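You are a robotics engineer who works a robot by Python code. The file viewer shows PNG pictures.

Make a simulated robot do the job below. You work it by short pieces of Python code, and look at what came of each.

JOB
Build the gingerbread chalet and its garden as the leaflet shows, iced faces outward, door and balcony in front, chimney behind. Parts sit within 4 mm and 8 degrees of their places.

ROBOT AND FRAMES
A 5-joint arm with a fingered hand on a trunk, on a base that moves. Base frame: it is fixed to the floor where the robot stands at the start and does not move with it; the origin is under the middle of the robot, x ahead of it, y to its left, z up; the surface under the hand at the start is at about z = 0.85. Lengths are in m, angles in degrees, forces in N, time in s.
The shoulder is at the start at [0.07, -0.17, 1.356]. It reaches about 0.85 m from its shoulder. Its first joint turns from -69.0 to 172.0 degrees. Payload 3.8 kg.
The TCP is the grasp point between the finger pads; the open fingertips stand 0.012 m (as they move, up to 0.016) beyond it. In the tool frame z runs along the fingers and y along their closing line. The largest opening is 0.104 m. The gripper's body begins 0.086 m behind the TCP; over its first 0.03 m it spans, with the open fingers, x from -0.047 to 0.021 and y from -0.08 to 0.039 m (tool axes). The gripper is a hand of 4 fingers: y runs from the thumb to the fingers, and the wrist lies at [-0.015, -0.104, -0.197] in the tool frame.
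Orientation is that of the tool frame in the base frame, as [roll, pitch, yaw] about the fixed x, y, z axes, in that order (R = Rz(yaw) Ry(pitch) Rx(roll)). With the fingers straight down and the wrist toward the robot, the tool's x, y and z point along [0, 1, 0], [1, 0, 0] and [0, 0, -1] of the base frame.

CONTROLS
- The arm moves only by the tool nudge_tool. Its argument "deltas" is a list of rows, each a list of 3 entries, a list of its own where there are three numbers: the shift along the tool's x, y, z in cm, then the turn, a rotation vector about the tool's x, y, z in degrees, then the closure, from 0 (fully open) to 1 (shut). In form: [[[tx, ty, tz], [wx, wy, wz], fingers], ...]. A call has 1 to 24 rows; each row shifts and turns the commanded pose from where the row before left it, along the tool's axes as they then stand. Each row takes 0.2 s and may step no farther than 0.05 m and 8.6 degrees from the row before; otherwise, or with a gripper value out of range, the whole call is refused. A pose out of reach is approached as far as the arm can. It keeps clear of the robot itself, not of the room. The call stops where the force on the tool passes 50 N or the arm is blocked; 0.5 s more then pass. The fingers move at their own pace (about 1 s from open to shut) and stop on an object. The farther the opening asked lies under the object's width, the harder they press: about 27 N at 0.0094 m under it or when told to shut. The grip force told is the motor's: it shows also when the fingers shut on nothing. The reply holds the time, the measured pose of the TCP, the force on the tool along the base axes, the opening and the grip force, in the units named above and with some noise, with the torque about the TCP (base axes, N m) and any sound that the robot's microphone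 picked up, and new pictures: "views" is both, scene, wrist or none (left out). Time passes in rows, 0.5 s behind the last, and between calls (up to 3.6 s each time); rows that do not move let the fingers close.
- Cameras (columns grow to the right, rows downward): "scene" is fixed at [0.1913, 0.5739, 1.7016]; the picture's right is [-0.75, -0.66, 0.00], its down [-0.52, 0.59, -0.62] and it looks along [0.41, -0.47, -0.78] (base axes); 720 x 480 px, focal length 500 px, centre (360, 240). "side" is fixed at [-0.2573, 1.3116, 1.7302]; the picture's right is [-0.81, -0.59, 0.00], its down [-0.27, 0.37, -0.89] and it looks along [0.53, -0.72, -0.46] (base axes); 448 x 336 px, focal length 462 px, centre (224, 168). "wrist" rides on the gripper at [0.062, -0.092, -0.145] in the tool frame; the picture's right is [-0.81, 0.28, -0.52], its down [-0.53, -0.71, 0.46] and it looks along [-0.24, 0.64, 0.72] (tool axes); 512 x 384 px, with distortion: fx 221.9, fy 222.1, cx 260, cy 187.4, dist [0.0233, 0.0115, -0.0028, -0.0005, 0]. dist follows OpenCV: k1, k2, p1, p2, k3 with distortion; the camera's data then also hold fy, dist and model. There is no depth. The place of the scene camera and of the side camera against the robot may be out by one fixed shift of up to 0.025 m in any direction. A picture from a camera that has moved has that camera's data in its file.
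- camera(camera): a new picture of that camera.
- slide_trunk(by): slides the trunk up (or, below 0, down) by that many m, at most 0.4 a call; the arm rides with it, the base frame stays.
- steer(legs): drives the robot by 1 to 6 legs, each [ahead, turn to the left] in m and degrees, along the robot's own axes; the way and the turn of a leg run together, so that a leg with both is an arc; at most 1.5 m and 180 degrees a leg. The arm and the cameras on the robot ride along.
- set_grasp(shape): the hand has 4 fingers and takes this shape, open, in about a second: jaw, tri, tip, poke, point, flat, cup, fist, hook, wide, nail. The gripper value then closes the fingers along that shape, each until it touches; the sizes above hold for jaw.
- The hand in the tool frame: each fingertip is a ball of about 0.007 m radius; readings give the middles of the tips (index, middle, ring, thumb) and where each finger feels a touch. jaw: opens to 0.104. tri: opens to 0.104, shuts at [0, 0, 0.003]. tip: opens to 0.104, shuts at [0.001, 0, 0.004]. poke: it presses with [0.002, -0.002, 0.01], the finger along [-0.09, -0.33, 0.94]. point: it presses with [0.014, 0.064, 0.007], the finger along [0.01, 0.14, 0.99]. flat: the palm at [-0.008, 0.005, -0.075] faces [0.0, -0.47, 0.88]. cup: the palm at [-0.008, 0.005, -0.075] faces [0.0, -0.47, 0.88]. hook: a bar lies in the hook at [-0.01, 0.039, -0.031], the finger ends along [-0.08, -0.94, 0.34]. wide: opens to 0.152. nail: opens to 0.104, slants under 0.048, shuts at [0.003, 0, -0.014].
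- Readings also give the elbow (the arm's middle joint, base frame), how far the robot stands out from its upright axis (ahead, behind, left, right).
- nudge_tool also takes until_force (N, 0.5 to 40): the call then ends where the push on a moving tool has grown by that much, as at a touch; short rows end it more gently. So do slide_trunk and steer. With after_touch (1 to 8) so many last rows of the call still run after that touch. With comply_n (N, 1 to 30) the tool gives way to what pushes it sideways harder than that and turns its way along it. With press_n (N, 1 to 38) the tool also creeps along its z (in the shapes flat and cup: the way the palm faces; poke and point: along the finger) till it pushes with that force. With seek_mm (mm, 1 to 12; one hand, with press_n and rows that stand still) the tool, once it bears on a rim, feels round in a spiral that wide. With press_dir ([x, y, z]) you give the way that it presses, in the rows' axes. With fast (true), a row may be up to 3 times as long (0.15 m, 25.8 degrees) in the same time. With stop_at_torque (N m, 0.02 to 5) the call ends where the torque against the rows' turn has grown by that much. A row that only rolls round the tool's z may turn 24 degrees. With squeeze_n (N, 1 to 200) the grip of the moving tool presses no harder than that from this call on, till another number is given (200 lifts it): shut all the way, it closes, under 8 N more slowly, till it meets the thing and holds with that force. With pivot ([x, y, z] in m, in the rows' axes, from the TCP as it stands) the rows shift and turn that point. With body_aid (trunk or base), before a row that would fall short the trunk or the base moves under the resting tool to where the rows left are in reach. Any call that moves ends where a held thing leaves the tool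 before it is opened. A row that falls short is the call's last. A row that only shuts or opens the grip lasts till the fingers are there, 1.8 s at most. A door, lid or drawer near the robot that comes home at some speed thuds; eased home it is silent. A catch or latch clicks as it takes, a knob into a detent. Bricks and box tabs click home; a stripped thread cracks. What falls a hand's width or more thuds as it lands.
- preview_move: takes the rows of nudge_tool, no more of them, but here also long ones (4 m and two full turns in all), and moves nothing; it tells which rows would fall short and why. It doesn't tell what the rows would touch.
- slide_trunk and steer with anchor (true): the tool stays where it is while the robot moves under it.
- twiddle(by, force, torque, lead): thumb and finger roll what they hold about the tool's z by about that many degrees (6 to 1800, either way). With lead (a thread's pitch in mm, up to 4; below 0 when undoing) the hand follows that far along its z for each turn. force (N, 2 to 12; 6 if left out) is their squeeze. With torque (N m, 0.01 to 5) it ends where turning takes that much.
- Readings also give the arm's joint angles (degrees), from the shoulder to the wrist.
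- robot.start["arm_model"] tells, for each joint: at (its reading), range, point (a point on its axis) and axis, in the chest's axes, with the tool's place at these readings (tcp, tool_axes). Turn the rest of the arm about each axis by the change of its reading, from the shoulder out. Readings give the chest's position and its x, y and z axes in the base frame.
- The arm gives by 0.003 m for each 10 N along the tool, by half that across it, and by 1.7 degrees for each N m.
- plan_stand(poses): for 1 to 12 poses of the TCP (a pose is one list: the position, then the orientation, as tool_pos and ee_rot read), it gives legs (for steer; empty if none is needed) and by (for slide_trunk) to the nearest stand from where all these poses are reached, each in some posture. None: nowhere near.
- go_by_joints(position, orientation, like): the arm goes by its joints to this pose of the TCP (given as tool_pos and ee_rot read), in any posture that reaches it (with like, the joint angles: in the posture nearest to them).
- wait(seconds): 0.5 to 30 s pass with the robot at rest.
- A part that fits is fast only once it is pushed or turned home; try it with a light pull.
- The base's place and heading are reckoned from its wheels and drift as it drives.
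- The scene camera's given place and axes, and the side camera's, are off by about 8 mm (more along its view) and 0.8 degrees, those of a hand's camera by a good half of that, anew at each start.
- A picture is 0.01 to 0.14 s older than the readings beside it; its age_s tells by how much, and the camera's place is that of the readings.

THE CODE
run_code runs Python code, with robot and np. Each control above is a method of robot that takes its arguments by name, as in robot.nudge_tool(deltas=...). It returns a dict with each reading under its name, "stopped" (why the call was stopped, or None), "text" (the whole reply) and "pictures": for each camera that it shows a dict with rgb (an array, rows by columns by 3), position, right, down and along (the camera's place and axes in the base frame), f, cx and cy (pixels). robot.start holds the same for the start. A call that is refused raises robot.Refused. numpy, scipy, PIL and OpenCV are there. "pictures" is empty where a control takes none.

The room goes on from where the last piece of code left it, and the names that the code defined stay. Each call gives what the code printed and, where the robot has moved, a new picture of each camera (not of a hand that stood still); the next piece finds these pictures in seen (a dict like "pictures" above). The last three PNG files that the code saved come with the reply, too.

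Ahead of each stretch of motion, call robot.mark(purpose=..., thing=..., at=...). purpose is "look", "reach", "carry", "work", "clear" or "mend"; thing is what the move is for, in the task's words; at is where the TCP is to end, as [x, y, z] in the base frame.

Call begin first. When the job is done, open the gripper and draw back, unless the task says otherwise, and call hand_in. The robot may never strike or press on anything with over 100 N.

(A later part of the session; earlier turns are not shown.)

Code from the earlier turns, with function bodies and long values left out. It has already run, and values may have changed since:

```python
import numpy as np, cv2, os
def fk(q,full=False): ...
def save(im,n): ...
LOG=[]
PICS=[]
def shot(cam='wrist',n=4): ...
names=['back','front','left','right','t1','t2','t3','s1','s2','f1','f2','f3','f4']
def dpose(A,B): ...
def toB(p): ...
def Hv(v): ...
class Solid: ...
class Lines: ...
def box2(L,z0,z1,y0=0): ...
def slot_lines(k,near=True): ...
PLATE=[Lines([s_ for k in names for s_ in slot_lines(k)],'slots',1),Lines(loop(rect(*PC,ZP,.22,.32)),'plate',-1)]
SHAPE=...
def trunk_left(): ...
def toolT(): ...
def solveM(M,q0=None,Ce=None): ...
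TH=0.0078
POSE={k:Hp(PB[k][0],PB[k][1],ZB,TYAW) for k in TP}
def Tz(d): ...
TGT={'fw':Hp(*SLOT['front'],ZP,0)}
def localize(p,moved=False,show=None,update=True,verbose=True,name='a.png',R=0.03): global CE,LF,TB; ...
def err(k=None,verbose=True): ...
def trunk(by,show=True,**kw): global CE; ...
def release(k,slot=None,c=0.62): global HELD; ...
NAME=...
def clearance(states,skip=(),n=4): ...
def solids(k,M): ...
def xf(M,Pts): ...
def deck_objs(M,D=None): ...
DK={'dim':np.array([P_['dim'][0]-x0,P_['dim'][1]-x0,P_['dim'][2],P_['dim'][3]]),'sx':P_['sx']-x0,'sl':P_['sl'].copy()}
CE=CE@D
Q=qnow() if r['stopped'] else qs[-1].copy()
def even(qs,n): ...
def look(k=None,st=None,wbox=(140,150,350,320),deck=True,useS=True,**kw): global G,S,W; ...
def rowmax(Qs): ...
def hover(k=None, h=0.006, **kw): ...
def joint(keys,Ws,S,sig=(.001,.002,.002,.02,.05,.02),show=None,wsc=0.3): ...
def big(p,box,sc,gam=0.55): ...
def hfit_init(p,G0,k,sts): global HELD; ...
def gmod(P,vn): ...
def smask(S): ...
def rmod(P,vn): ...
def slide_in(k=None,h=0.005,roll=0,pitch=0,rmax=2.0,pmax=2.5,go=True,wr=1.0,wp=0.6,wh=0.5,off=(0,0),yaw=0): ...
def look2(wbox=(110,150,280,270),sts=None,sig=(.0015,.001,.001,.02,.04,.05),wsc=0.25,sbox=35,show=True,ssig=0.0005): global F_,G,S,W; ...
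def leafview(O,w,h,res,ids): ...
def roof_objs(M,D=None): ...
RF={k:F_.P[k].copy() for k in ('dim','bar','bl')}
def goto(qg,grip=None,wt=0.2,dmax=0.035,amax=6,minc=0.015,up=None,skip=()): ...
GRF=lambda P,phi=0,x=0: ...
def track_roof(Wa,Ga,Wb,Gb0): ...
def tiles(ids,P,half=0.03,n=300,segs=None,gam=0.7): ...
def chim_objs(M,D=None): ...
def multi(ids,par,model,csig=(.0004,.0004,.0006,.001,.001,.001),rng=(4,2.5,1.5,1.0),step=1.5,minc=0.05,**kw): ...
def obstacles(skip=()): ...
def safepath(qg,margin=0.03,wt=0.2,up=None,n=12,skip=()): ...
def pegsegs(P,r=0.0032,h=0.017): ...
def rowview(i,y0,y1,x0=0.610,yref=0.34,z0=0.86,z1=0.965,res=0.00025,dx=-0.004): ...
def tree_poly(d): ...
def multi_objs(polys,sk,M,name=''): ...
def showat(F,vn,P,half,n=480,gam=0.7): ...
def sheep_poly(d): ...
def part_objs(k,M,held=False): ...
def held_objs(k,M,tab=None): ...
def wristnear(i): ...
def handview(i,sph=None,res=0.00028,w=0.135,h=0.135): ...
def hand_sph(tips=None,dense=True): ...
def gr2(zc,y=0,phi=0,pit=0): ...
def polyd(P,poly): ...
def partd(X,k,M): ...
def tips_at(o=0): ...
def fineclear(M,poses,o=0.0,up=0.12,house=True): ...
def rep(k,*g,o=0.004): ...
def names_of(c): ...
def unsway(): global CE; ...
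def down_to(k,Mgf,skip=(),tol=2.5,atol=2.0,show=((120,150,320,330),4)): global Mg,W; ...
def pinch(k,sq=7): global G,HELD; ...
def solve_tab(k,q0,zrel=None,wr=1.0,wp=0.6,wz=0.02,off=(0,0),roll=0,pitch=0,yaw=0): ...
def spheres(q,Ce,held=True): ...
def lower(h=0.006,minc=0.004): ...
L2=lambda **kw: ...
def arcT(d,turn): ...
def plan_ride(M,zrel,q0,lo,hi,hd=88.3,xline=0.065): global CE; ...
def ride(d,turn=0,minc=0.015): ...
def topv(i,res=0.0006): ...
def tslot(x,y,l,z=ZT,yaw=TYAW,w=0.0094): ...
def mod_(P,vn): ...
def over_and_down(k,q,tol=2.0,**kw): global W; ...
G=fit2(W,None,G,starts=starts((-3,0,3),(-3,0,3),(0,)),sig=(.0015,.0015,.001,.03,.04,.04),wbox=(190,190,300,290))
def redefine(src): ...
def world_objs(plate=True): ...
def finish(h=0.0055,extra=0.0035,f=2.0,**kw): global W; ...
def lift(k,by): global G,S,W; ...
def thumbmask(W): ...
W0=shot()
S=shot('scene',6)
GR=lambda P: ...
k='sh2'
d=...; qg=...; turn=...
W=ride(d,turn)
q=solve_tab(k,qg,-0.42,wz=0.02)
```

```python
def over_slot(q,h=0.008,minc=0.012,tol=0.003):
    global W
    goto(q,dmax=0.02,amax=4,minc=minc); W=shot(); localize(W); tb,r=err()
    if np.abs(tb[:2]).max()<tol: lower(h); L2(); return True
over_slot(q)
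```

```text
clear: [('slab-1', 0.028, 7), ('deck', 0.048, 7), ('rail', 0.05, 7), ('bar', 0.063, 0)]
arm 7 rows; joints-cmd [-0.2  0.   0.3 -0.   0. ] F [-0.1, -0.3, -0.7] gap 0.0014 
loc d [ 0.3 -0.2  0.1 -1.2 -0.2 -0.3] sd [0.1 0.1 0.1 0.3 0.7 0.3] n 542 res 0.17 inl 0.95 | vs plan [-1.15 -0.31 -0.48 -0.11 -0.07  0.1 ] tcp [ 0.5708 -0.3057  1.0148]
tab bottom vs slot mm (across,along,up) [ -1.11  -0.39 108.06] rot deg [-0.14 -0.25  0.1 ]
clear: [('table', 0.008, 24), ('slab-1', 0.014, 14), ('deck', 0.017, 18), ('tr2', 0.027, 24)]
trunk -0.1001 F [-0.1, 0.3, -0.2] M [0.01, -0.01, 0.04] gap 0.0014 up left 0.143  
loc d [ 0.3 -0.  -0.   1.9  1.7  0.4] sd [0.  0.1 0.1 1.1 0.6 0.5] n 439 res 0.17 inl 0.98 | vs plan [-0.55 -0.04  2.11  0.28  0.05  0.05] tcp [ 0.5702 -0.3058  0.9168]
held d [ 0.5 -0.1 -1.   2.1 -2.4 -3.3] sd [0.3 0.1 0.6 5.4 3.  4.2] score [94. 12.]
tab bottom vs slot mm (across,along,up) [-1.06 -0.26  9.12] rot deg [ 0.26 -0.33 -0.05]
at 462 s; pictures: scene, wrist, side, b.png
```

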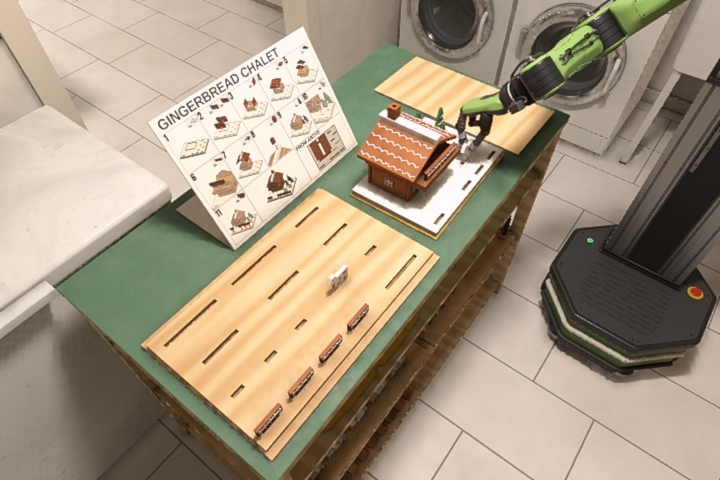

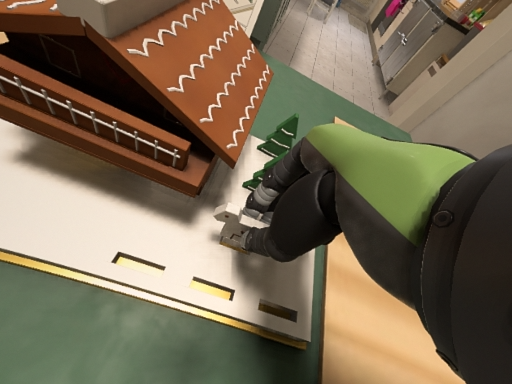

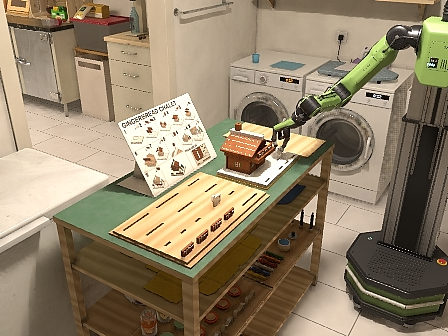

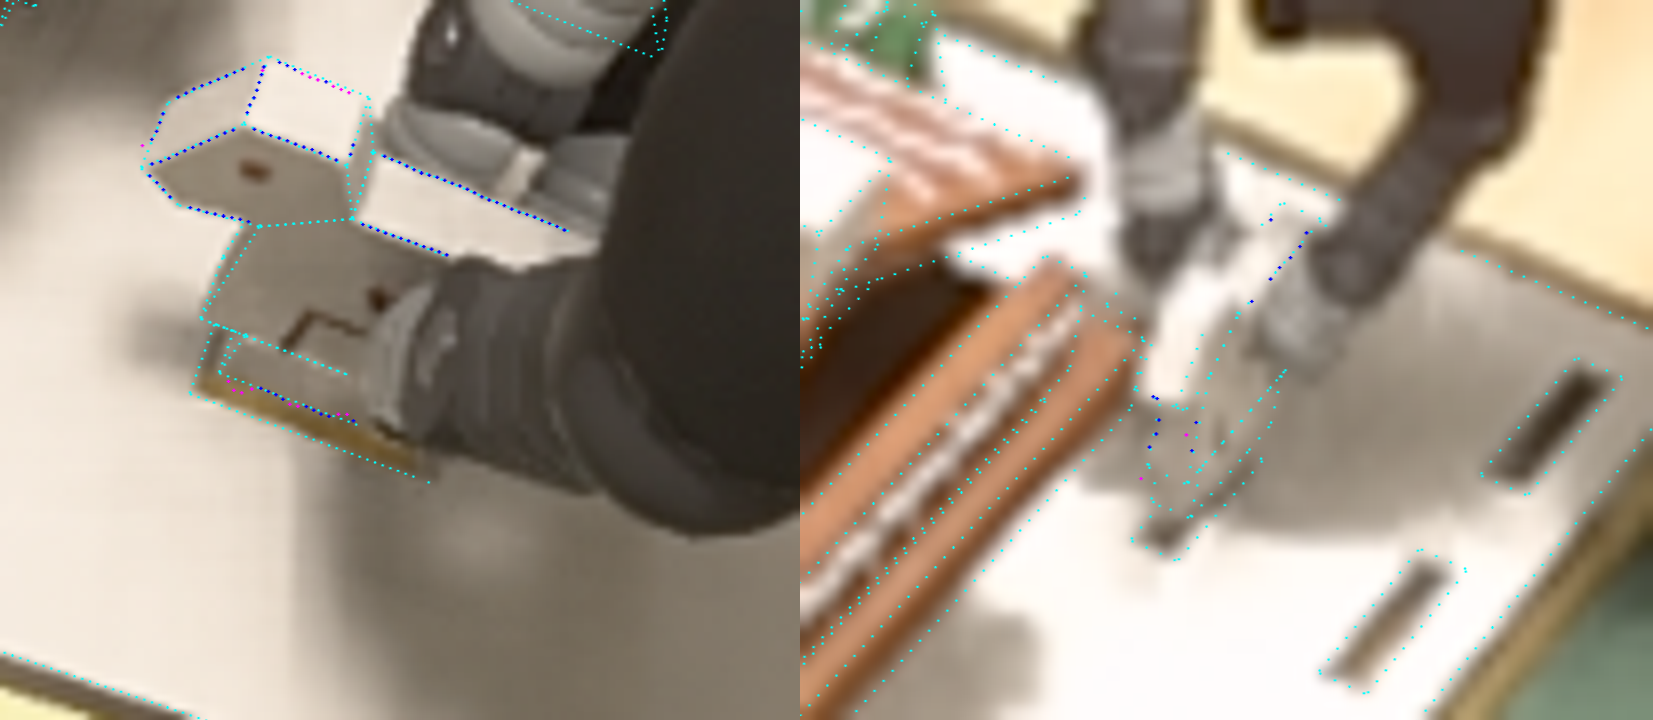

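```python
finish(h=0.0055,off=(0.0001,0))
```

```text
slide_in -> [0.1 0.  5.5] [-0.02 -0.13 -0.  ] [ 10.2  36.5  89.9 -91.5  91.4]
arm 3 rows; joints-cmd [-0.4  0.1  0.2  0.2  0.3] F [0.9, 0.4, 0.3] gap 0.0014 
loc d [-0.7  0.9 -0.1  2.6  1.  -0.3] sd [0.  0.1 0.1 1.1 0.6 0.5] n 442 res 0.19 inl 0.98 | vs plan [ 0.24 -0.41 -0.78  0.19 -0.1  -0.02] tcp [ 0.5718 -0.3057  0.9124]
tab bottom vs slot mm (across,along,up) [ 0.41 -0.29  4.72] rot deg [ 0.17 -0.23 -0.02]
trunk -0.0201 F [-0.5, -0.6, 1.3] M [0.02, -0.01, 0.01] gap 0.0014 up left 0.161 STOP after -0.0172: the force on the tool changed by as much as was asked; the c 
loc d [ 1.3 -0.8 -0.2  1.1 -0.4  0.2] sd [0.  0.1 0.1 0.8 0.4 0.5] n 487 res 0.18 inl 0.97 | vs plan [ 0.35  0.64 -0.28 -0.12 -0.04 -0.09] tcp [ 0.5721 -0.3051  0.8949]
tab bottom vs slot mm (across,along,up) [  0.79   0.27 -12.77] rot deg [ 0.05 -0.26 -0.11]
at 465 s; pictures: scene, wrist, side, b.png
```

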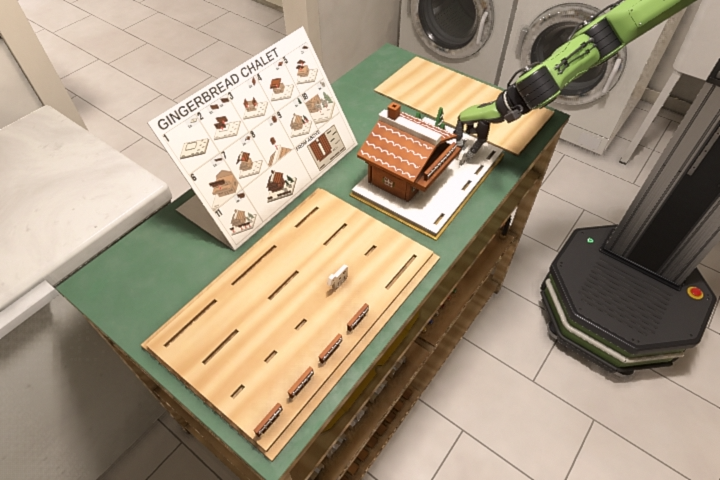

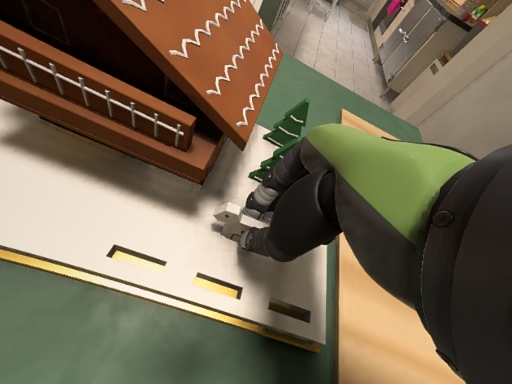

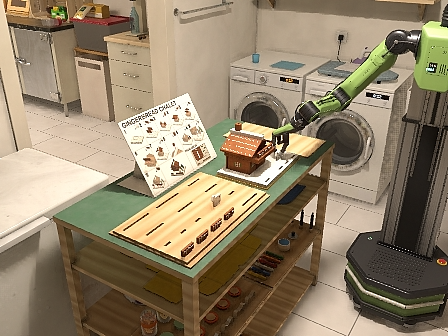

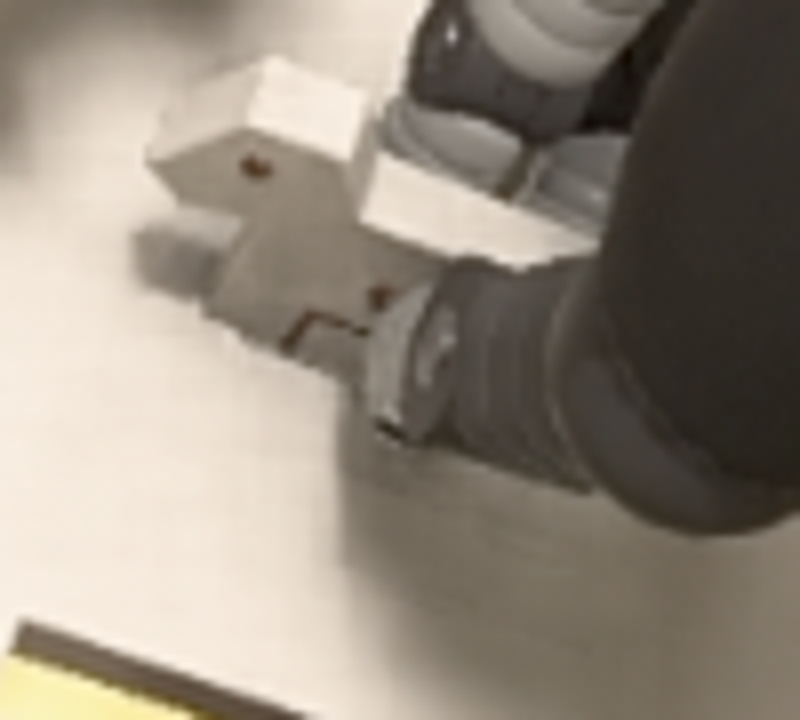

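```python
def leave(k,slot,c,up):
    global W,S,W0
    release(k,slot,c); W0=shot(); localize(W0); trunk(min(up,trunk_left()[1]-0.003)); W=shot(); localize(W); S=shot('scene',6)
    POSE.update(joint([k],[W0,W],S,sig=(.001,.0015,.001,.02,.08,.03)))
leave(k,'s2',0.72,0.17)
k='sh1'; d,turn,qg=plan_ride(GR(POSE[k]),-0.38,np.array([16,37,91,-96,84.]),0.44,0.53)
robot.mark(purpose='reach',thing=NAME[k],at=toB(GR(POSE[k])[:3,3])); PLATEONLY=False
W=ride(d,turn); q,dz=solveM(GR(POSE[k]),qg); print(q.round(1),dz,fk(q)[0],trunk_left())
```

```text
grip 0.72 gap 0.0311 Fg 0.1 F [0.13, 0.11, 0.41] M [-0.03, -0.01, 0.0] touch None  
loc d [ 0.   0.  -0.3  0.4  0.   0. ] sd [0.  0.1 0.1 0.9 0.4 0.5] n 482 res 0.21 inl 0.97 | vs plan [ 0.07  0.11 -0.42 -0.04  0.02  0.01] tcp [ 0.5722 -0.305   0.8945]
trunk 0.1580 F [0.4, -0.4, -1.0] M [0.03, 0.01, 0.02] gap 0.0308 up left 0.003  
loc d [-0.1  0.2 -0.2 -0.5  0.2  0.7] sd [0.1 0.1 0.1 0.4 0.8 0.3] n 504 res 0.19 inl 0.90 | vs plan [-0.06 -0.11 -1.08 -0.07  0.03  0.02] tcp [ 0.5721 -0.3051  1.0514]
sh2 vs target [ 0.03 -0.08  1.16 -0.14 -0.62 -0.45] sd [0.2 0.2 0.2 5.1 4.6 3.3]
drive 0.000 q [ 18.  37.  87. -94.  84.] zrel -0.383 xrel 0.508 yrel -0.505
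leg 0.416 0 ends [ 0.077 -0.341  1.483 87.47 ]
clear: [('bar', 0.025, 9), ('slab-1', 0.034, 8), ('slab1', 0.034, 9), ('chim', 0.068, 10)]
drove [ 0.418 -0.   ] -0.4  
coarse [475.5005  -0.0015   0.       0.0075] of 1193
loc d [-1.7 -0.1  0.2 -0.9  1.4  3.8] sd [0.1 0.1 0.1 0.5 0.6 0.2] n 741 res 0.24 inl 0.84 | vs plan [-1.26  1.05  1.85  0.08  0.01  0.22] tcp [0.5922 0.1107 1.0536]
sway [-0.2 -2.4  1.1]
base [ 0.078 -0.337  1.484 87.278]
[ 17.9  37.3  87.9 -94.5  84.1] -0.20141729787235518 [ 0.5064 -0.5036 -0.384 ] [-0.937, 0.003]
at 472 s; pictures: scene, wrist, side
```

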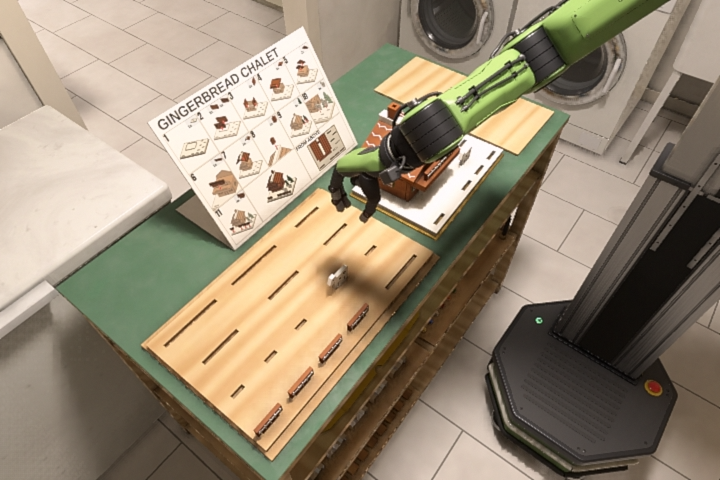

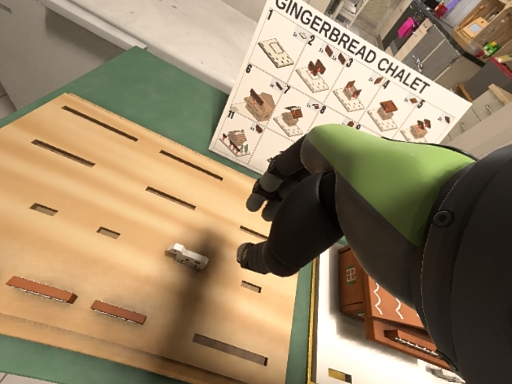

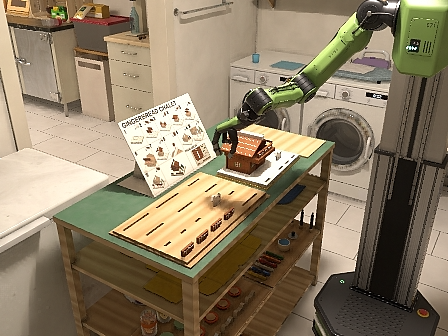

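```python
if over_and_down(k,q):
    e=dpose(toolT(),GR(POSE[k]))
    if np.abs(e[:3]).max()<2.5 and pinch(k):
        lift(k,0.18); Mt=TGT[k]@np.linalg.inv(G); d,turn,qg=plan_ride(Mt,-0.42,np.array([12,38,85,-88,86.]),0.40,0.55)
        print(fineclear(Mt,{a:POSE[a] for a in('tr3','tr2','tr1','sh2')},0.009)[0][:3])
```

```text
clear: [('sh1', 0.129, 0), ('fe4', 0.163, 0), ('table', 0.17, 0), ('bar', 0.191, 0)]
arm 4 rows; joints-cmd [ 0.1 -0.1 -0.2  0.2 -0.1] F [-1.1, 0.0, 0.4] gap 0.0308 
loc d [ 0.5 -0.1 -0.1  1.6  1.6  0.9] sd [0.1 0.2 0.1 0.6 0.6 0.2] n 631 res 0.27 inl 0.75 | vs plan [ 0.27 -0.01  0.17  0.2  -0.01  0.17] tcp [0.6044 0.1447 1.0989]
sh1 moved [-0.2  0.3 -0.2 -0.5  0.1  3. ] sd [0.2 0.2 0.7 2.9 2.9 3.9] n 39 res 0.21
off [  -0.48    0.36 -201.78   -0.22    0.02    0.  ]
sh1 moved [-0.2  0.4 -0.2 -0.5 -0.   3.6] sd [0.2 0.2 0.7 2.9 2.9 4. ] n 38 res 0.21
to grasp [  -0.49    0.4  -201.78   -0.23    0.01    0.04]
clear: [('table', 0.015, 5), ('fe4', 0.047, 5), ('bar', 0.074, 5), ('slab1', 0.076, 5)]
trunk -0.2018 F [-0.3, 0.0, -0.8] M [0.02, -0.01, -0.01] gap 0.0308 up left 0.204  
loc d [-0.6  0.4 -0.  -2.5  1.6  0. ] sd [0.  0.  0.  0.3 0.4 0.3] n 676 res 0.22 inl 0.80 | vs plan [-0.33  0.14  0.76 -0.19 -0.06 -0.01] tcp [0.6041 0.1448 0.8979]
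sh1 moved [-0.2 -0.1 -0.  -0.7  4.7 -1.6] sd [0.4 0.1 0.5 2.7 5.3 3.9] n 53 res 0.17
at grasp [-0.03 -0.17 -0.58 -0.04  0.34 -0.25]
grip 1.0 gap 0.005 Fg 7.1 F [0.27, -0.05, -0.08] M [0.0, 0.01, 0.01] touch [[0.0093, 0.0009, 0.0031], [-0.0087, 0.0014, 0.0036], None, [-0.0015, -0.0068, 0.0018]]  
[[0.0085, 0.0054, 0.0035], [-0.0092, 0.0056, 0.0029], [-0.0255, -0.0064, -0.0618], [-0.0004, -0.0131, 0.0029]]
trunk 0.1800 F [0.0, 0.0, 0.2] M [-0.02, -0.01, -0.01] gap 0.005 up left 0.024  
touch [[0.0098, 0.0009, 0.0037], [-0.0082, 0.0008, 0.0039], None, [0.0, -0.0071, 0.0022]]
loc d [-0.5  0.4  0.3 -0.2 -0.4  0.6] sd [0.1 0.2 0.1 0.6 0.6 0.2] n 595 res 0.29 inl 0.83 | vs plan [ 0.04 -0.23 -2.09  0.08 -0.01  0.03] tcp [0.6041 0.1446 1.0758]
held d [ -0.8  -0.1  -0.3  -5.6 -19.8 -26.9] sd [0.3 0.1 0.6 4.8 2.8 4.3] score [93. 22.]
tab bottom vs slot mm (across,along,up) [ -1.1  501.   166.84] rot deg [-0.3  -0.87 -3.6 ]
part rot [-0.3 -0.9 -3.6]
drive -0.000 q [ 22.  36.  74. -82.  79.] zrel -0.421 xrel 0.532 yrel -0.528
leg -0.526 0 ends [ 0.054 -0.864  1.461 87.406]
[('tr2', np.float64(0.013500754959565629)), ('tr1', np.float64(0.016924105084406532)), ('sh2', np.float64(0.028746736757105346))]
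at 481 s; pictures: scene, wrist, side, c.png, b.png
```

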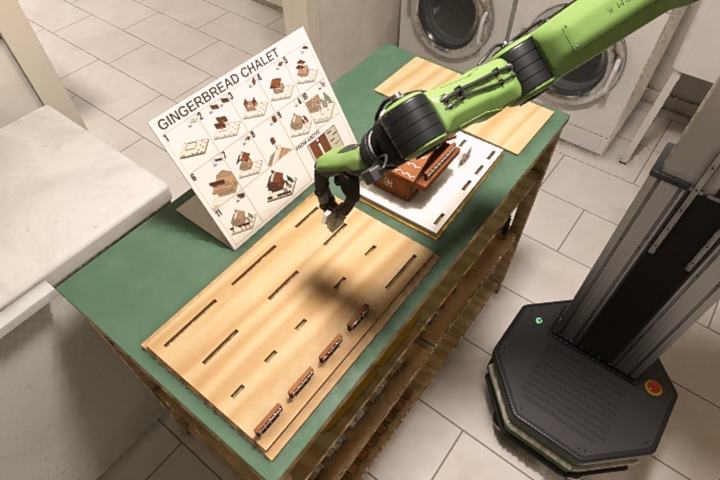

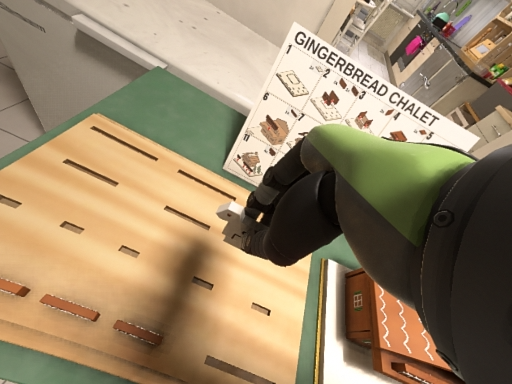

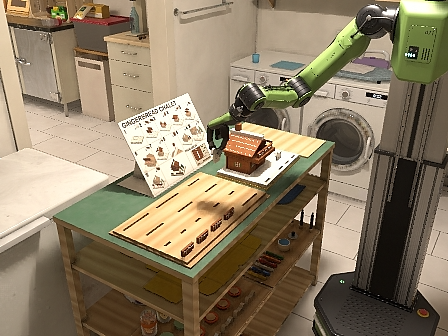

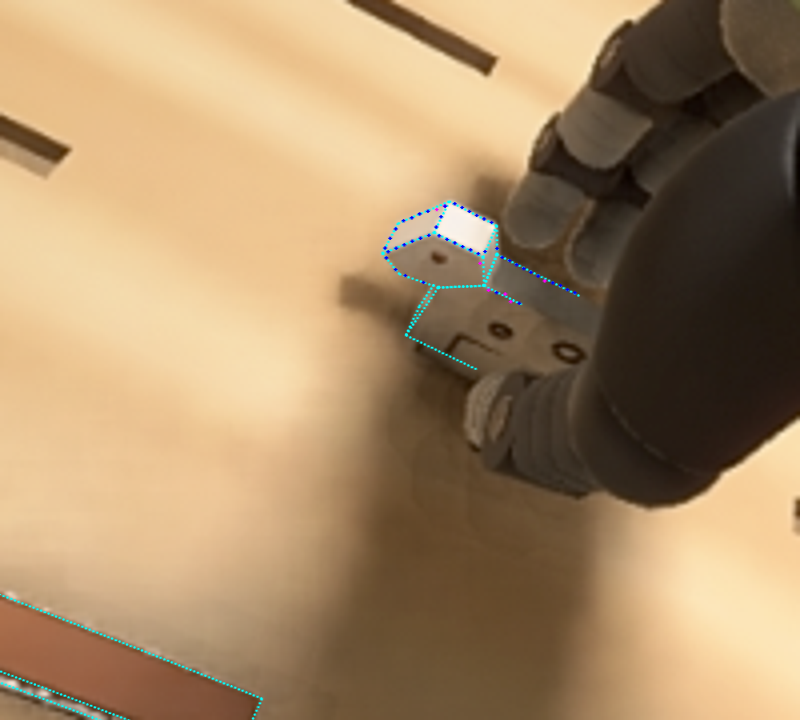

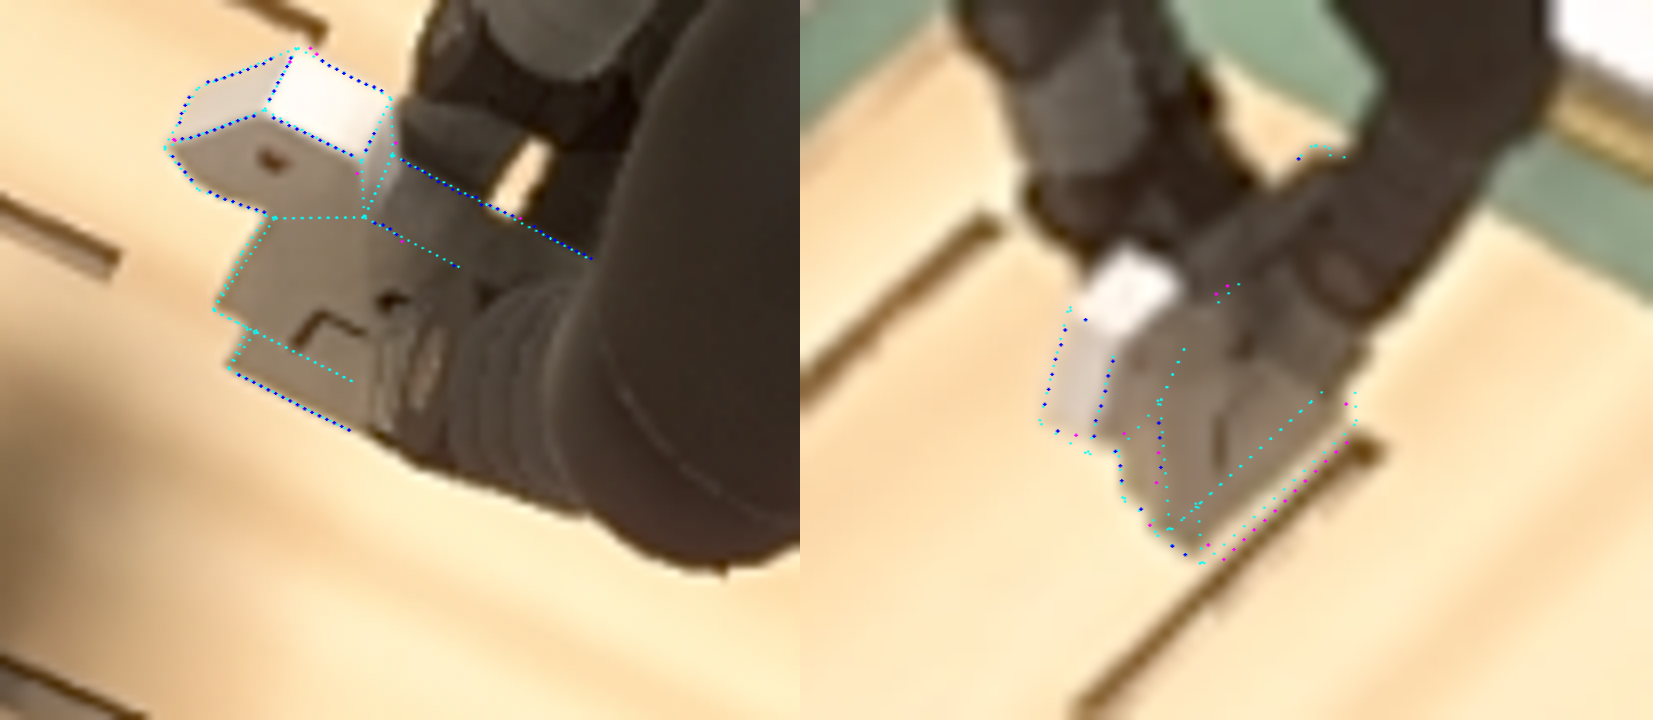

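```python
W=ride(d*0.988,turn); PLATEONLY=True; L2(); unsway(); q=solve_tab(k,qg,-0.42,wz=0.02); print(clearance([(x,CE) for x in np.linspace(Q,q,8)]))
```

```text
clear: [('bar', 0.022, 21), ('slab-1', 0.032, 20), ('slab1', 0.032, 20), ('rail', 0.072, 25)]
drove [-0.527 -0.004] 0.1  
coarse [548.058   -0.006    0.003    0.0075] of 1076
loc d [-5.7  3.4 -1.4  1.8 -0.4  4.9] sd [0.1 0.1 0.1 0.4 0.4 0.3] n 1206 res 0.24 inl 0.75 | vs plan [-5.42  3.93 -0.41  0.19 -0.05  0.32] tcp [ 0.5779 -0.3777  1.0751]
sway [ 0.   0.8 -0.4]
base [ 0.054 -0.866  1.459 87.731]
loc d [-0.2  1.2 -0.2 -2.5 -0.9  0.4] sd [0.2 0.1 0.1 0.5 0.8 0.4] n 439 res 0.19 inl 0.88 | vs plan [-0.18  1.96  0.79 -0.29 -0.03  0.02] tcp [ 0.5777 -0.3766  1.0763]
held d [-1.1 -0.3  2.   6.7  2.8 16.5] sd [0.3 0.1 0.5 6.2 2.5 5.1] score [90. 18.]
tab bottom vs slot mm (across,along,up) [-28.71 -20.2  169.32] rot deg [ 0.02 -0.8  -2.25]
sway [ 0.   0.8 -0.4]
tab [  0.   -0.  138.3] rot [0.01 0.08 0.  ] q [ 22.1  36.2  73.9 -82.8  80. ] zrel -0.417
clear: [('tr2', 0.078, 7), ('slab-1', 0.085, 7), ('tr1', 0.095, 7), ('sh2', 0.1, 7)]
0.07755982450790037
at 484 s; pictures: scene, wrist, side, b.png
```

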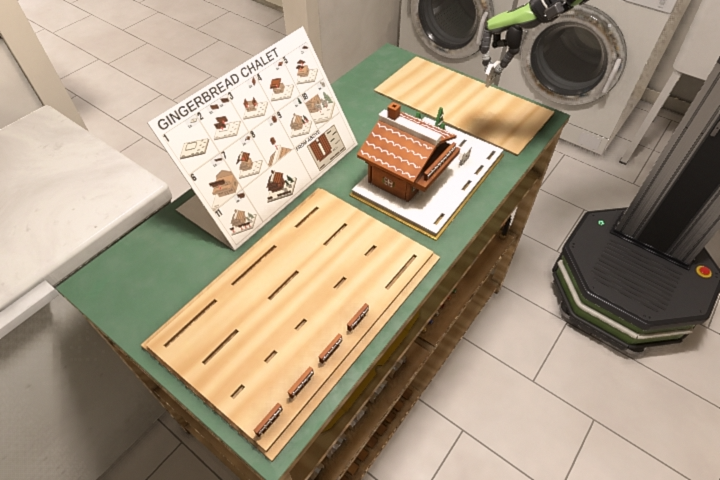

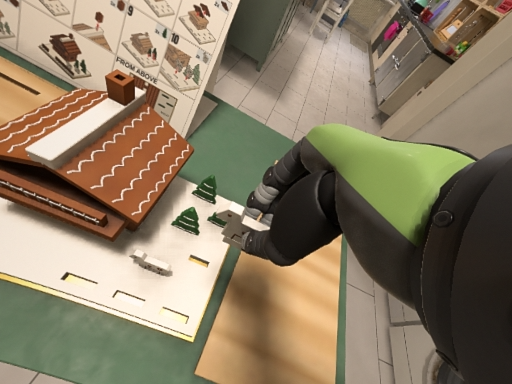

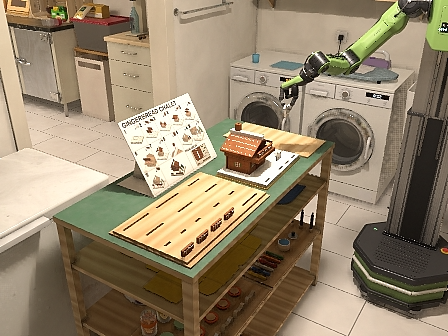

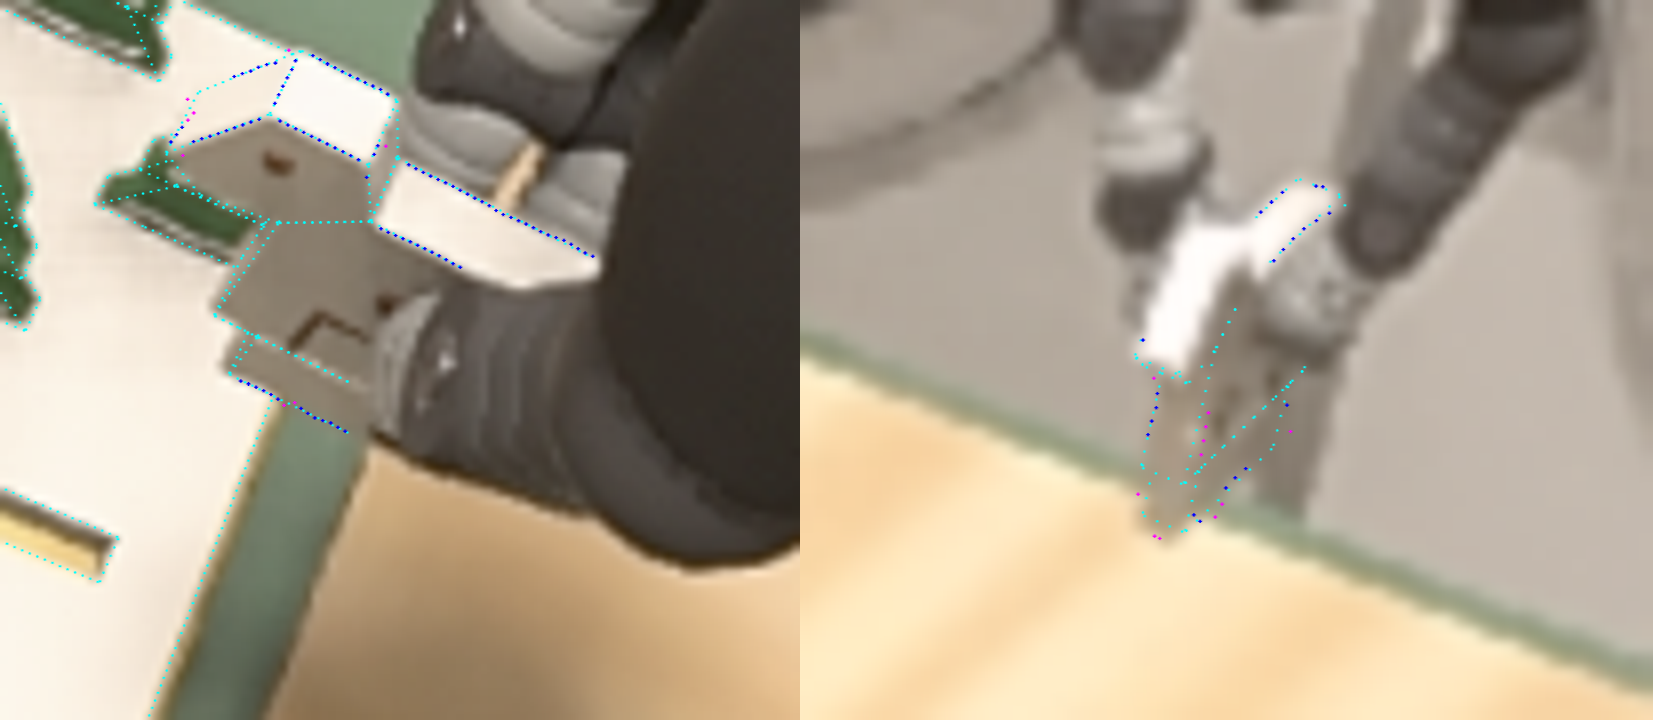

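```python
def tipcheck(n=3):
    Gi=np.linalg.inv(G); out=[]
    for r in LOG[-n:]:
        if r.get('touch') and all(r['touch'][i] is not None for i in(0,1,3)):
            t=xf(Gi,np.array([r['touch'][i] for i in(0,1,3)])); f=xf(Gi,np.array([r['fingertips'][i] for i in(0,1,3)])); out.append([(t[:2,0].mean()+t[2,0])/2,(f[:2,0].mean()+f[2,0])/2,t[:,2].mean()])
    print('pinch middle in the part (mm): by touch, by tips, height',(np.array(out)*1000).round(1).tolist())
tipcheck()
```

```text
pinch middle in the part (mm): by touch, by tips, height [[-0.5, -1.4, 22.6], [-0.8, -1.4, 22.3], [-0.3, -1.4, 21.8]]
at 484 s; pictures: none, as the robot has not moved
```

```python
over_slot(q); tipcheck()
```

```text
clear: [('tr2', 0.078, 6), ('slab-1', 0.085, 6), ('tr1', 0.095, 6), ('sh2', 0.1, 6)]
arm 6 rows; joints-cmd [-0.1  0.   0.3 -0.2 -0.1] F [0.1, 1.0, -0.6] gap 0.0041 
loc d [-0.8  0.1 -0.4 -0.3 -2.9  0.9] sd [0.2 0.1 0.1 0.4 0.9 0.4] n 403 res 0.20 inl 0.83 | vs plan [-0.71 -1.1   0.73 -0.07 -0.15  0.06] tcp [ 0.6063 -0.3574  1.0459]
tab bottom vs slot mm (across,along,up) [ -0.62  -1.15 138.98] rot deg [-0.06 -0.07  0.06]
clear: [('table', 0.008, 24), ('tr2', 0.01, 24), ('tr1', 0.024, 24), ('sh2', 0.026, 24)]
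trunk -0.1310 F [0.6, -0.2, -0.3] M [-0.03, -0.01, -0.02] gap 0.0029 up left 0.155  
loc d [ 0.7  0.6 -0.   0.7  2.7 -1.7] sd [0.  0.1 0.1 1.3 0.8 0.4] n 360 res 0.12 inl 0.88 | vs plan [ 0.52 -0.33  1.33  0.12  0.21 -0.09] tcp [ 0.6068 -0.3577  0.9163]
held d [  1.1   0.3  -1.4 -19.8  36.5 -19.9] sd [0.3 0.1 0.6 7.2 2.9 5.3] score [93. 12.]
tab bottom vs slot mm (across,along,up) [-0.45 -1.81  8.  ] rot deg [-1.07  2.23 -1.17]
pinch middle in the part (mm): by touch, by tips, height [[-1.4, -2.4, 23.1], [-1.9, -2.4, 23.3], [-1.9, -1.8, 23.3]]
at 488 s; pictures: scene, wrist, side, b.png
```

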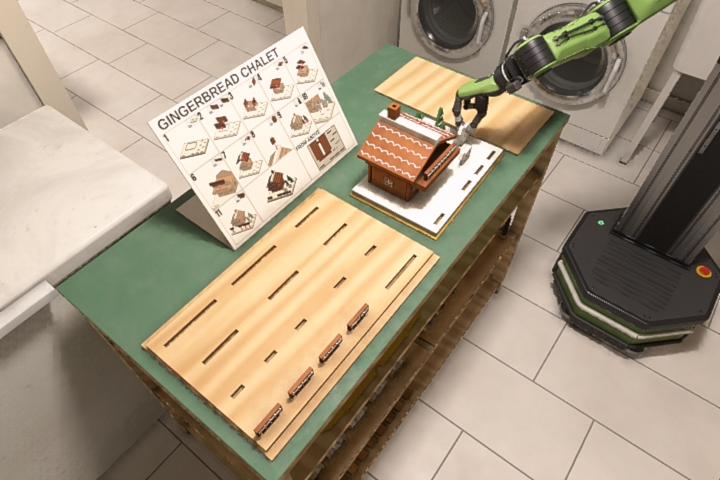

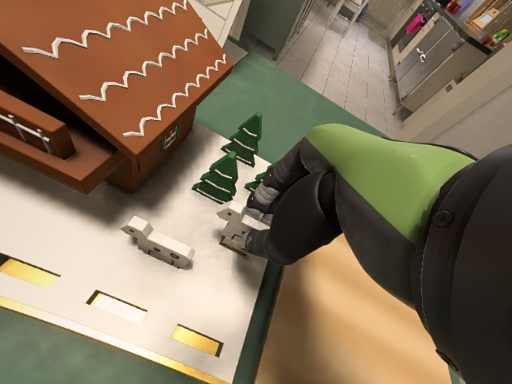

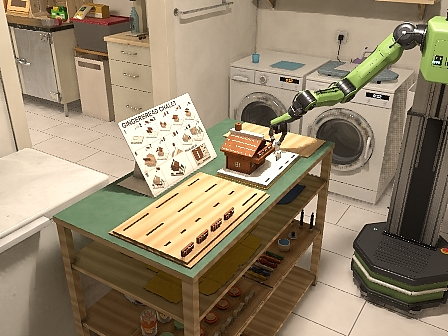

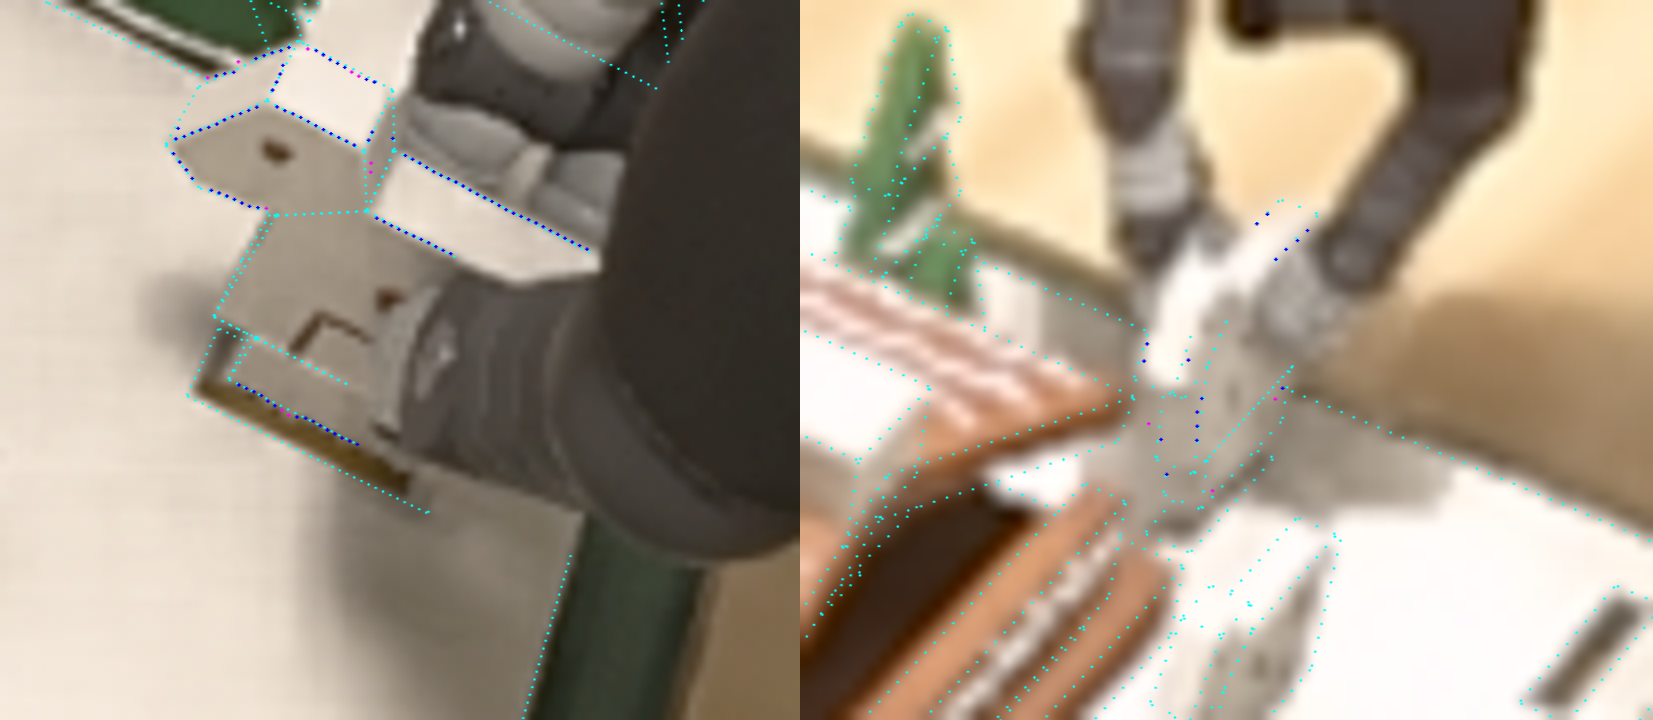

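```python
finish(h=0.005,off=(0.0003,0),pitch=1.5,roll=-0.5)
```

```text
slide_in -> [ 0.3 -0.   5. ] [-0.46  1.74  0.  ] [ 21.2  36.3  74.5 -81.4  79.8]
arm 3 rows; joints-cmd [ 0.2 -0.1 -0.3 -0.   0. ] F [0.5, 0.6, -0.7] gap 0.0031 
loc d [ 0.3  0.2  0.4  1.2  1.6 -0.7] sd [0.  0.1 0.1 1.3 0.8 0.3] n 358 res 0.13 inl 0.87 | vs plan [ 0.3   0.17 -1.25 -0.07  0.17 -0.23] tcp [ 0.6076 -0.3561  0.9121]
tab bottom vs slot mm (across,along,up) [0.49 0.14 3.77] rot deg [-0.53  1.91 -0.23]
trunk -0.0192 F [-0.5, 0.2, -0.1] M [0.01, 0.02, 0.0] gap 0.0031 up left 0.172 STOP after -0.0164: the force on the tool changed by as much as was asked; the c 
loc d [-0.1  0.   0.7  0.9  1.2  0.7] sd [0.  0.1 0.1 1.2 0.7 0.3] n 329 res 0.13 inl 0.90 | vs plan [ 0.11 -0.39 -0.6  -0.03 -0.08  0.01] tcp [ 0.6077 -0.3565  0.8951]
tab bottom vs slot mm (across,along,up) [  0.65  -0.28 -13.23] rot deg [-0.56  1.84 -0.22]
at 491 s; pictures: scene, wrist, side, b.png
```

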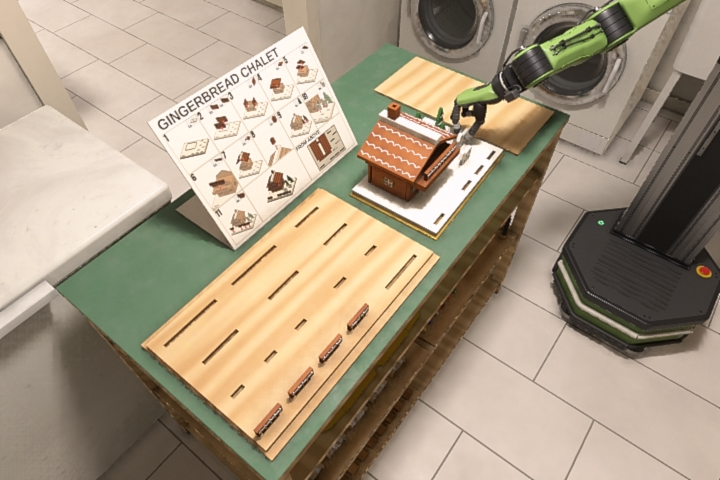

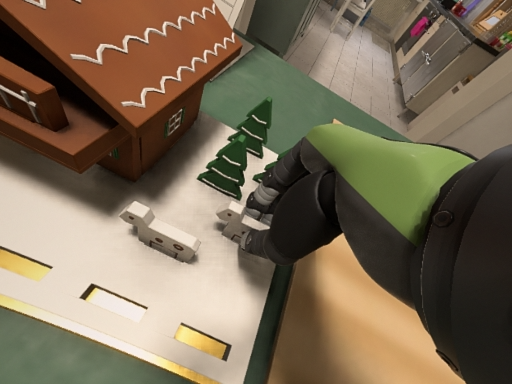

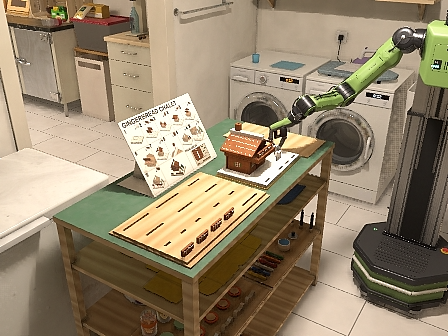

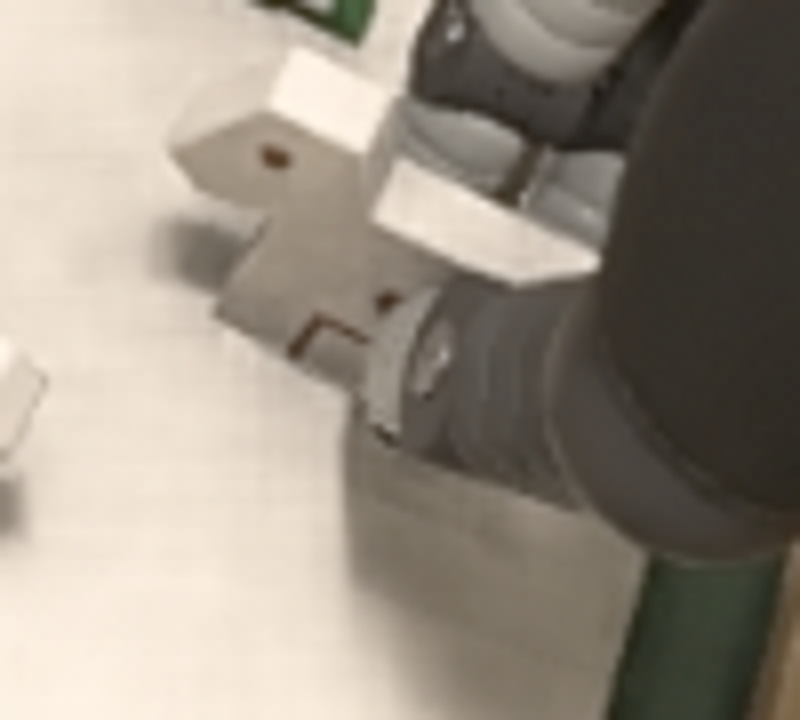

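```python
leave(k,'s1',0.78,0.17)
ids=[i for i in range(214,len(PICS)) if PICS[i]['cam']=='wrist' and 'MT' in PICS[i] and PICS[i]['MT'][1,3]<-0.2 and PICS[i]['MT'][0,3]<0.66]; print([(i,PICS[i]['MT'][:3,3].round(3).tolist()) for i in ids])
```

```text
grip 0.78 gap 0.0213 Fg 0.0 F [-0.03, -0.21, 0.31] M [-0.02, -0.01, 0.0] touch None  
loc d [-0.  -0.2  0.6  1.6  2.  -0.2] sd [0.  0.1 0.1 1.2 0.7 0.4] n 313 res 0.15 inl 0.88 | vs plan [ 0.1  -0.17 -0.34  0.02  0.04  0.01] tcp [ 0.6078 -0.3567  0.8947]
trunk 0.1690 F [0.2, 0.2, 0.4] M [-0.02, 0.0, 0.02] gap 0.0213 up left 0.003  
loc d [-1.3 -1.1 -0.3  0.3 -2.   0.6] sd [0.2 0.1 0.1 0.5 0.9 0.4] n 365 res 0.17 inl 0.87 | vs plan [-0.64  0.5  -0.84 -0.06 -0.23  0.02] tcp [ 0.6071 -0.3562  1.0629]
sh1 vs target [-0.07 -0.04  0.57  0.06 -0.47  0.84] sd [0.2 0.2 0.2 5.2 4.7 3.3]
[(214, [0.643, -0.312, 0.926]), (216, [0.643, -0.312, 0.926]), (217, [0.643, -0.314, 0.921]), (218, [0.644, -0.314, 0.903]), (219, [0.643, -0.312, 0.903]), (220, [0.644, -0.312, 0.999]), (228, [0.604, -0.437, 1.09]), (229, [0.604, -0.436, 1.091]), (245, [0.586, -0.265, 1.077]), (246, [0.586, -0.265, 1.077]), (248, [0.571, -0.306, 1.015]), (249, [0.57, -0.306, 0.917]), (251, [0.572, -0.306, 0.912]), (252, [0.572, -0.305, 0.895]), (253, [0.572, -0.305, 0.895]), (254, [0.572, -0.305, 1.051]), (262, [0.578, -0.378, 1.075]), (263, [0.578, -0.377, 1.076]), (265, [0.606, -0.357, 1.046]), (266, [0.607, -0.358, 0.916]), (268, [0.608, -0.356, 0.912]), (269, [0.608, -0.356, 0.895]), (270, [0.608, -0.357, 0.895]), (271, [0.607, -0.356, 1.063])]
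at 495 s; pictures: scene, wrist, side
```

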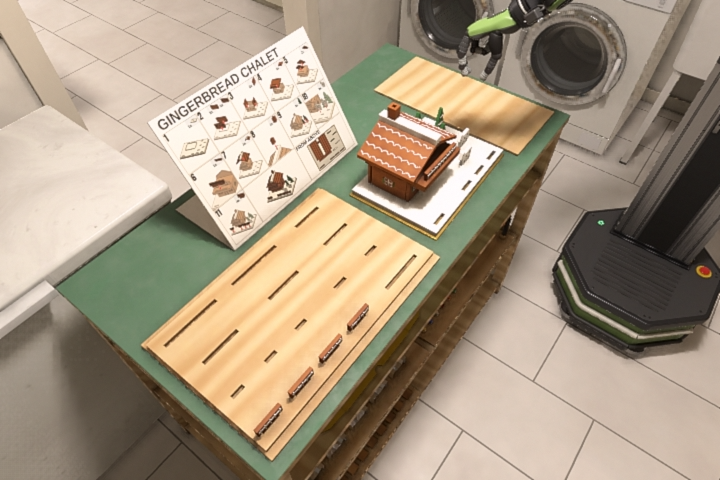

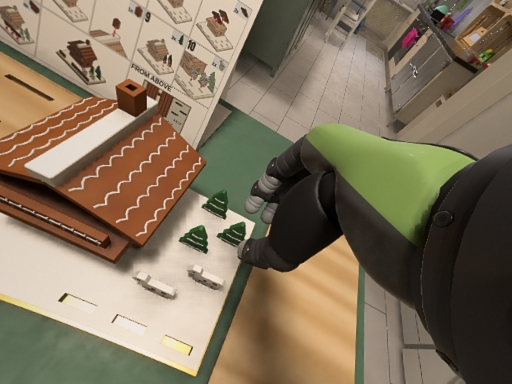

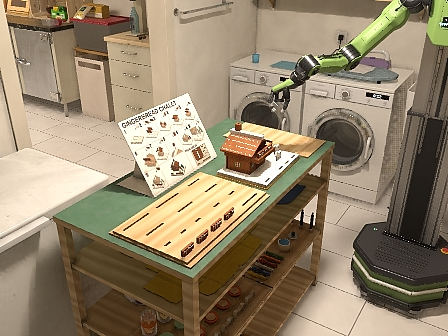

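```python
ids=[216,219,220,246,248,249,253,254,266,270,271]
ks=['deck','rail','roof']
par={a:(np.zeros(6),[.0015,.0015,.0015,.01,.03 if a=='rail' else .01,.01]) for a in ks}; par['dk']=(np.zeros(3),[.0007]*3); par['rl']=(np.zeros(2),[.0007,.001]); par['rf']=(np.zeros(4),[.0005]*4)
RL0=np.array(SHAPE['rail'][0]); print(RL0,DK)
def mod_(P,vn):
    D=dict(DK); D['dim']=DK['dim']+np.r_[P['dk'][0],0,P['dk'][1:]]; o=deck_objs(POSE['deck']@Hv(P['deck']),D)[:1]
    o+=[Solid(box2(2*RL0[1,0]+P['rl'][0],0,RL0[2,1]+P['rl'][1]),-TH/2,TH/2,POSE['rail']@Hv(P['rail']),skip=(0,4))]
    D=dict(RF); D['dim']=RF['dim']+P['rf']; o+=roof_objs(POSE['roof']@Hv(P['roof']),D)
    mp=PICS[int(vn)]['map']; oth=[s_ for a in ('fw','sw1','sw2','bw','g1','g2','chim') for s_ in solids(a,POSE[a])]
    occ=[s_ for a in ('tr1','tr2','tr3','sh1','sh2') if a!=mp[1] for s_ in solids(a,mp[0][a])]+(held_objs(mp[1],PICS[int(vn)]['MT']@np.linalg.inv(gr2(0.026,0,8))) if mp[1] else [])
    for s_ in occ: s_.use=False
    return o+oth+occ+[Lines([s_ for a in names if a not in mp[2] for s_ in slot_lines(a)],'slots',1),PLATE[1]]
F=multi(ids,par,mod_,csig=(.0007,.0007,.0007,.0015,.0015,.0015),rng=(3,2,1.5,1.0),step=2)
save(np.vstack([F.show('253',(0,0,330,230),5),F.show('246',(0,130,330,330),5)])[:1990],'a.png')
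```

```text
[[-0.0603  0.    ]
 [ 0.0603  0.    ]
 [ 0.0603  0.0202]
 [-0.0603  0.0202]] {'dim': array([-0.0939,  0.0601,  0.1482,  0.0152]), 'sx': array([-0.0837, -0.0469,  0.0469]), 'sl': array([0.1027, 0.0828, 0.0094])}
deck [-0.2 -0.3  0.6 -9.   7.1 -3.2] sd [0.6 0.1 0.2 1.3 1.8 0.5]
rail [-0.8 -0.6  1.6 -5.8 16.5 -4.2] sd [0.1 0.1 0.1 1.2 1.9 0.8]
roof [-0.7 -0.4  1.5 -1.5  9.8  3.6] sd [0.1 0.  0.1 0.4 0.5 0.3]
dk [-0.  -0.1  0.1] sd [0.6 0.1 0.1]
rl [-0.8  1.1] sd [0.1 0.1]
rf [-0.1 -0.9 -0.9 -0. ] sd [0.1 0.  0.1 0.5]
[0.21, 0.22, 0.29, 0.2, 0.2, 0.21, 0.24, 0.19, 0.14, 0.17, 0.23]
at 495 s; pictures: a.png
```

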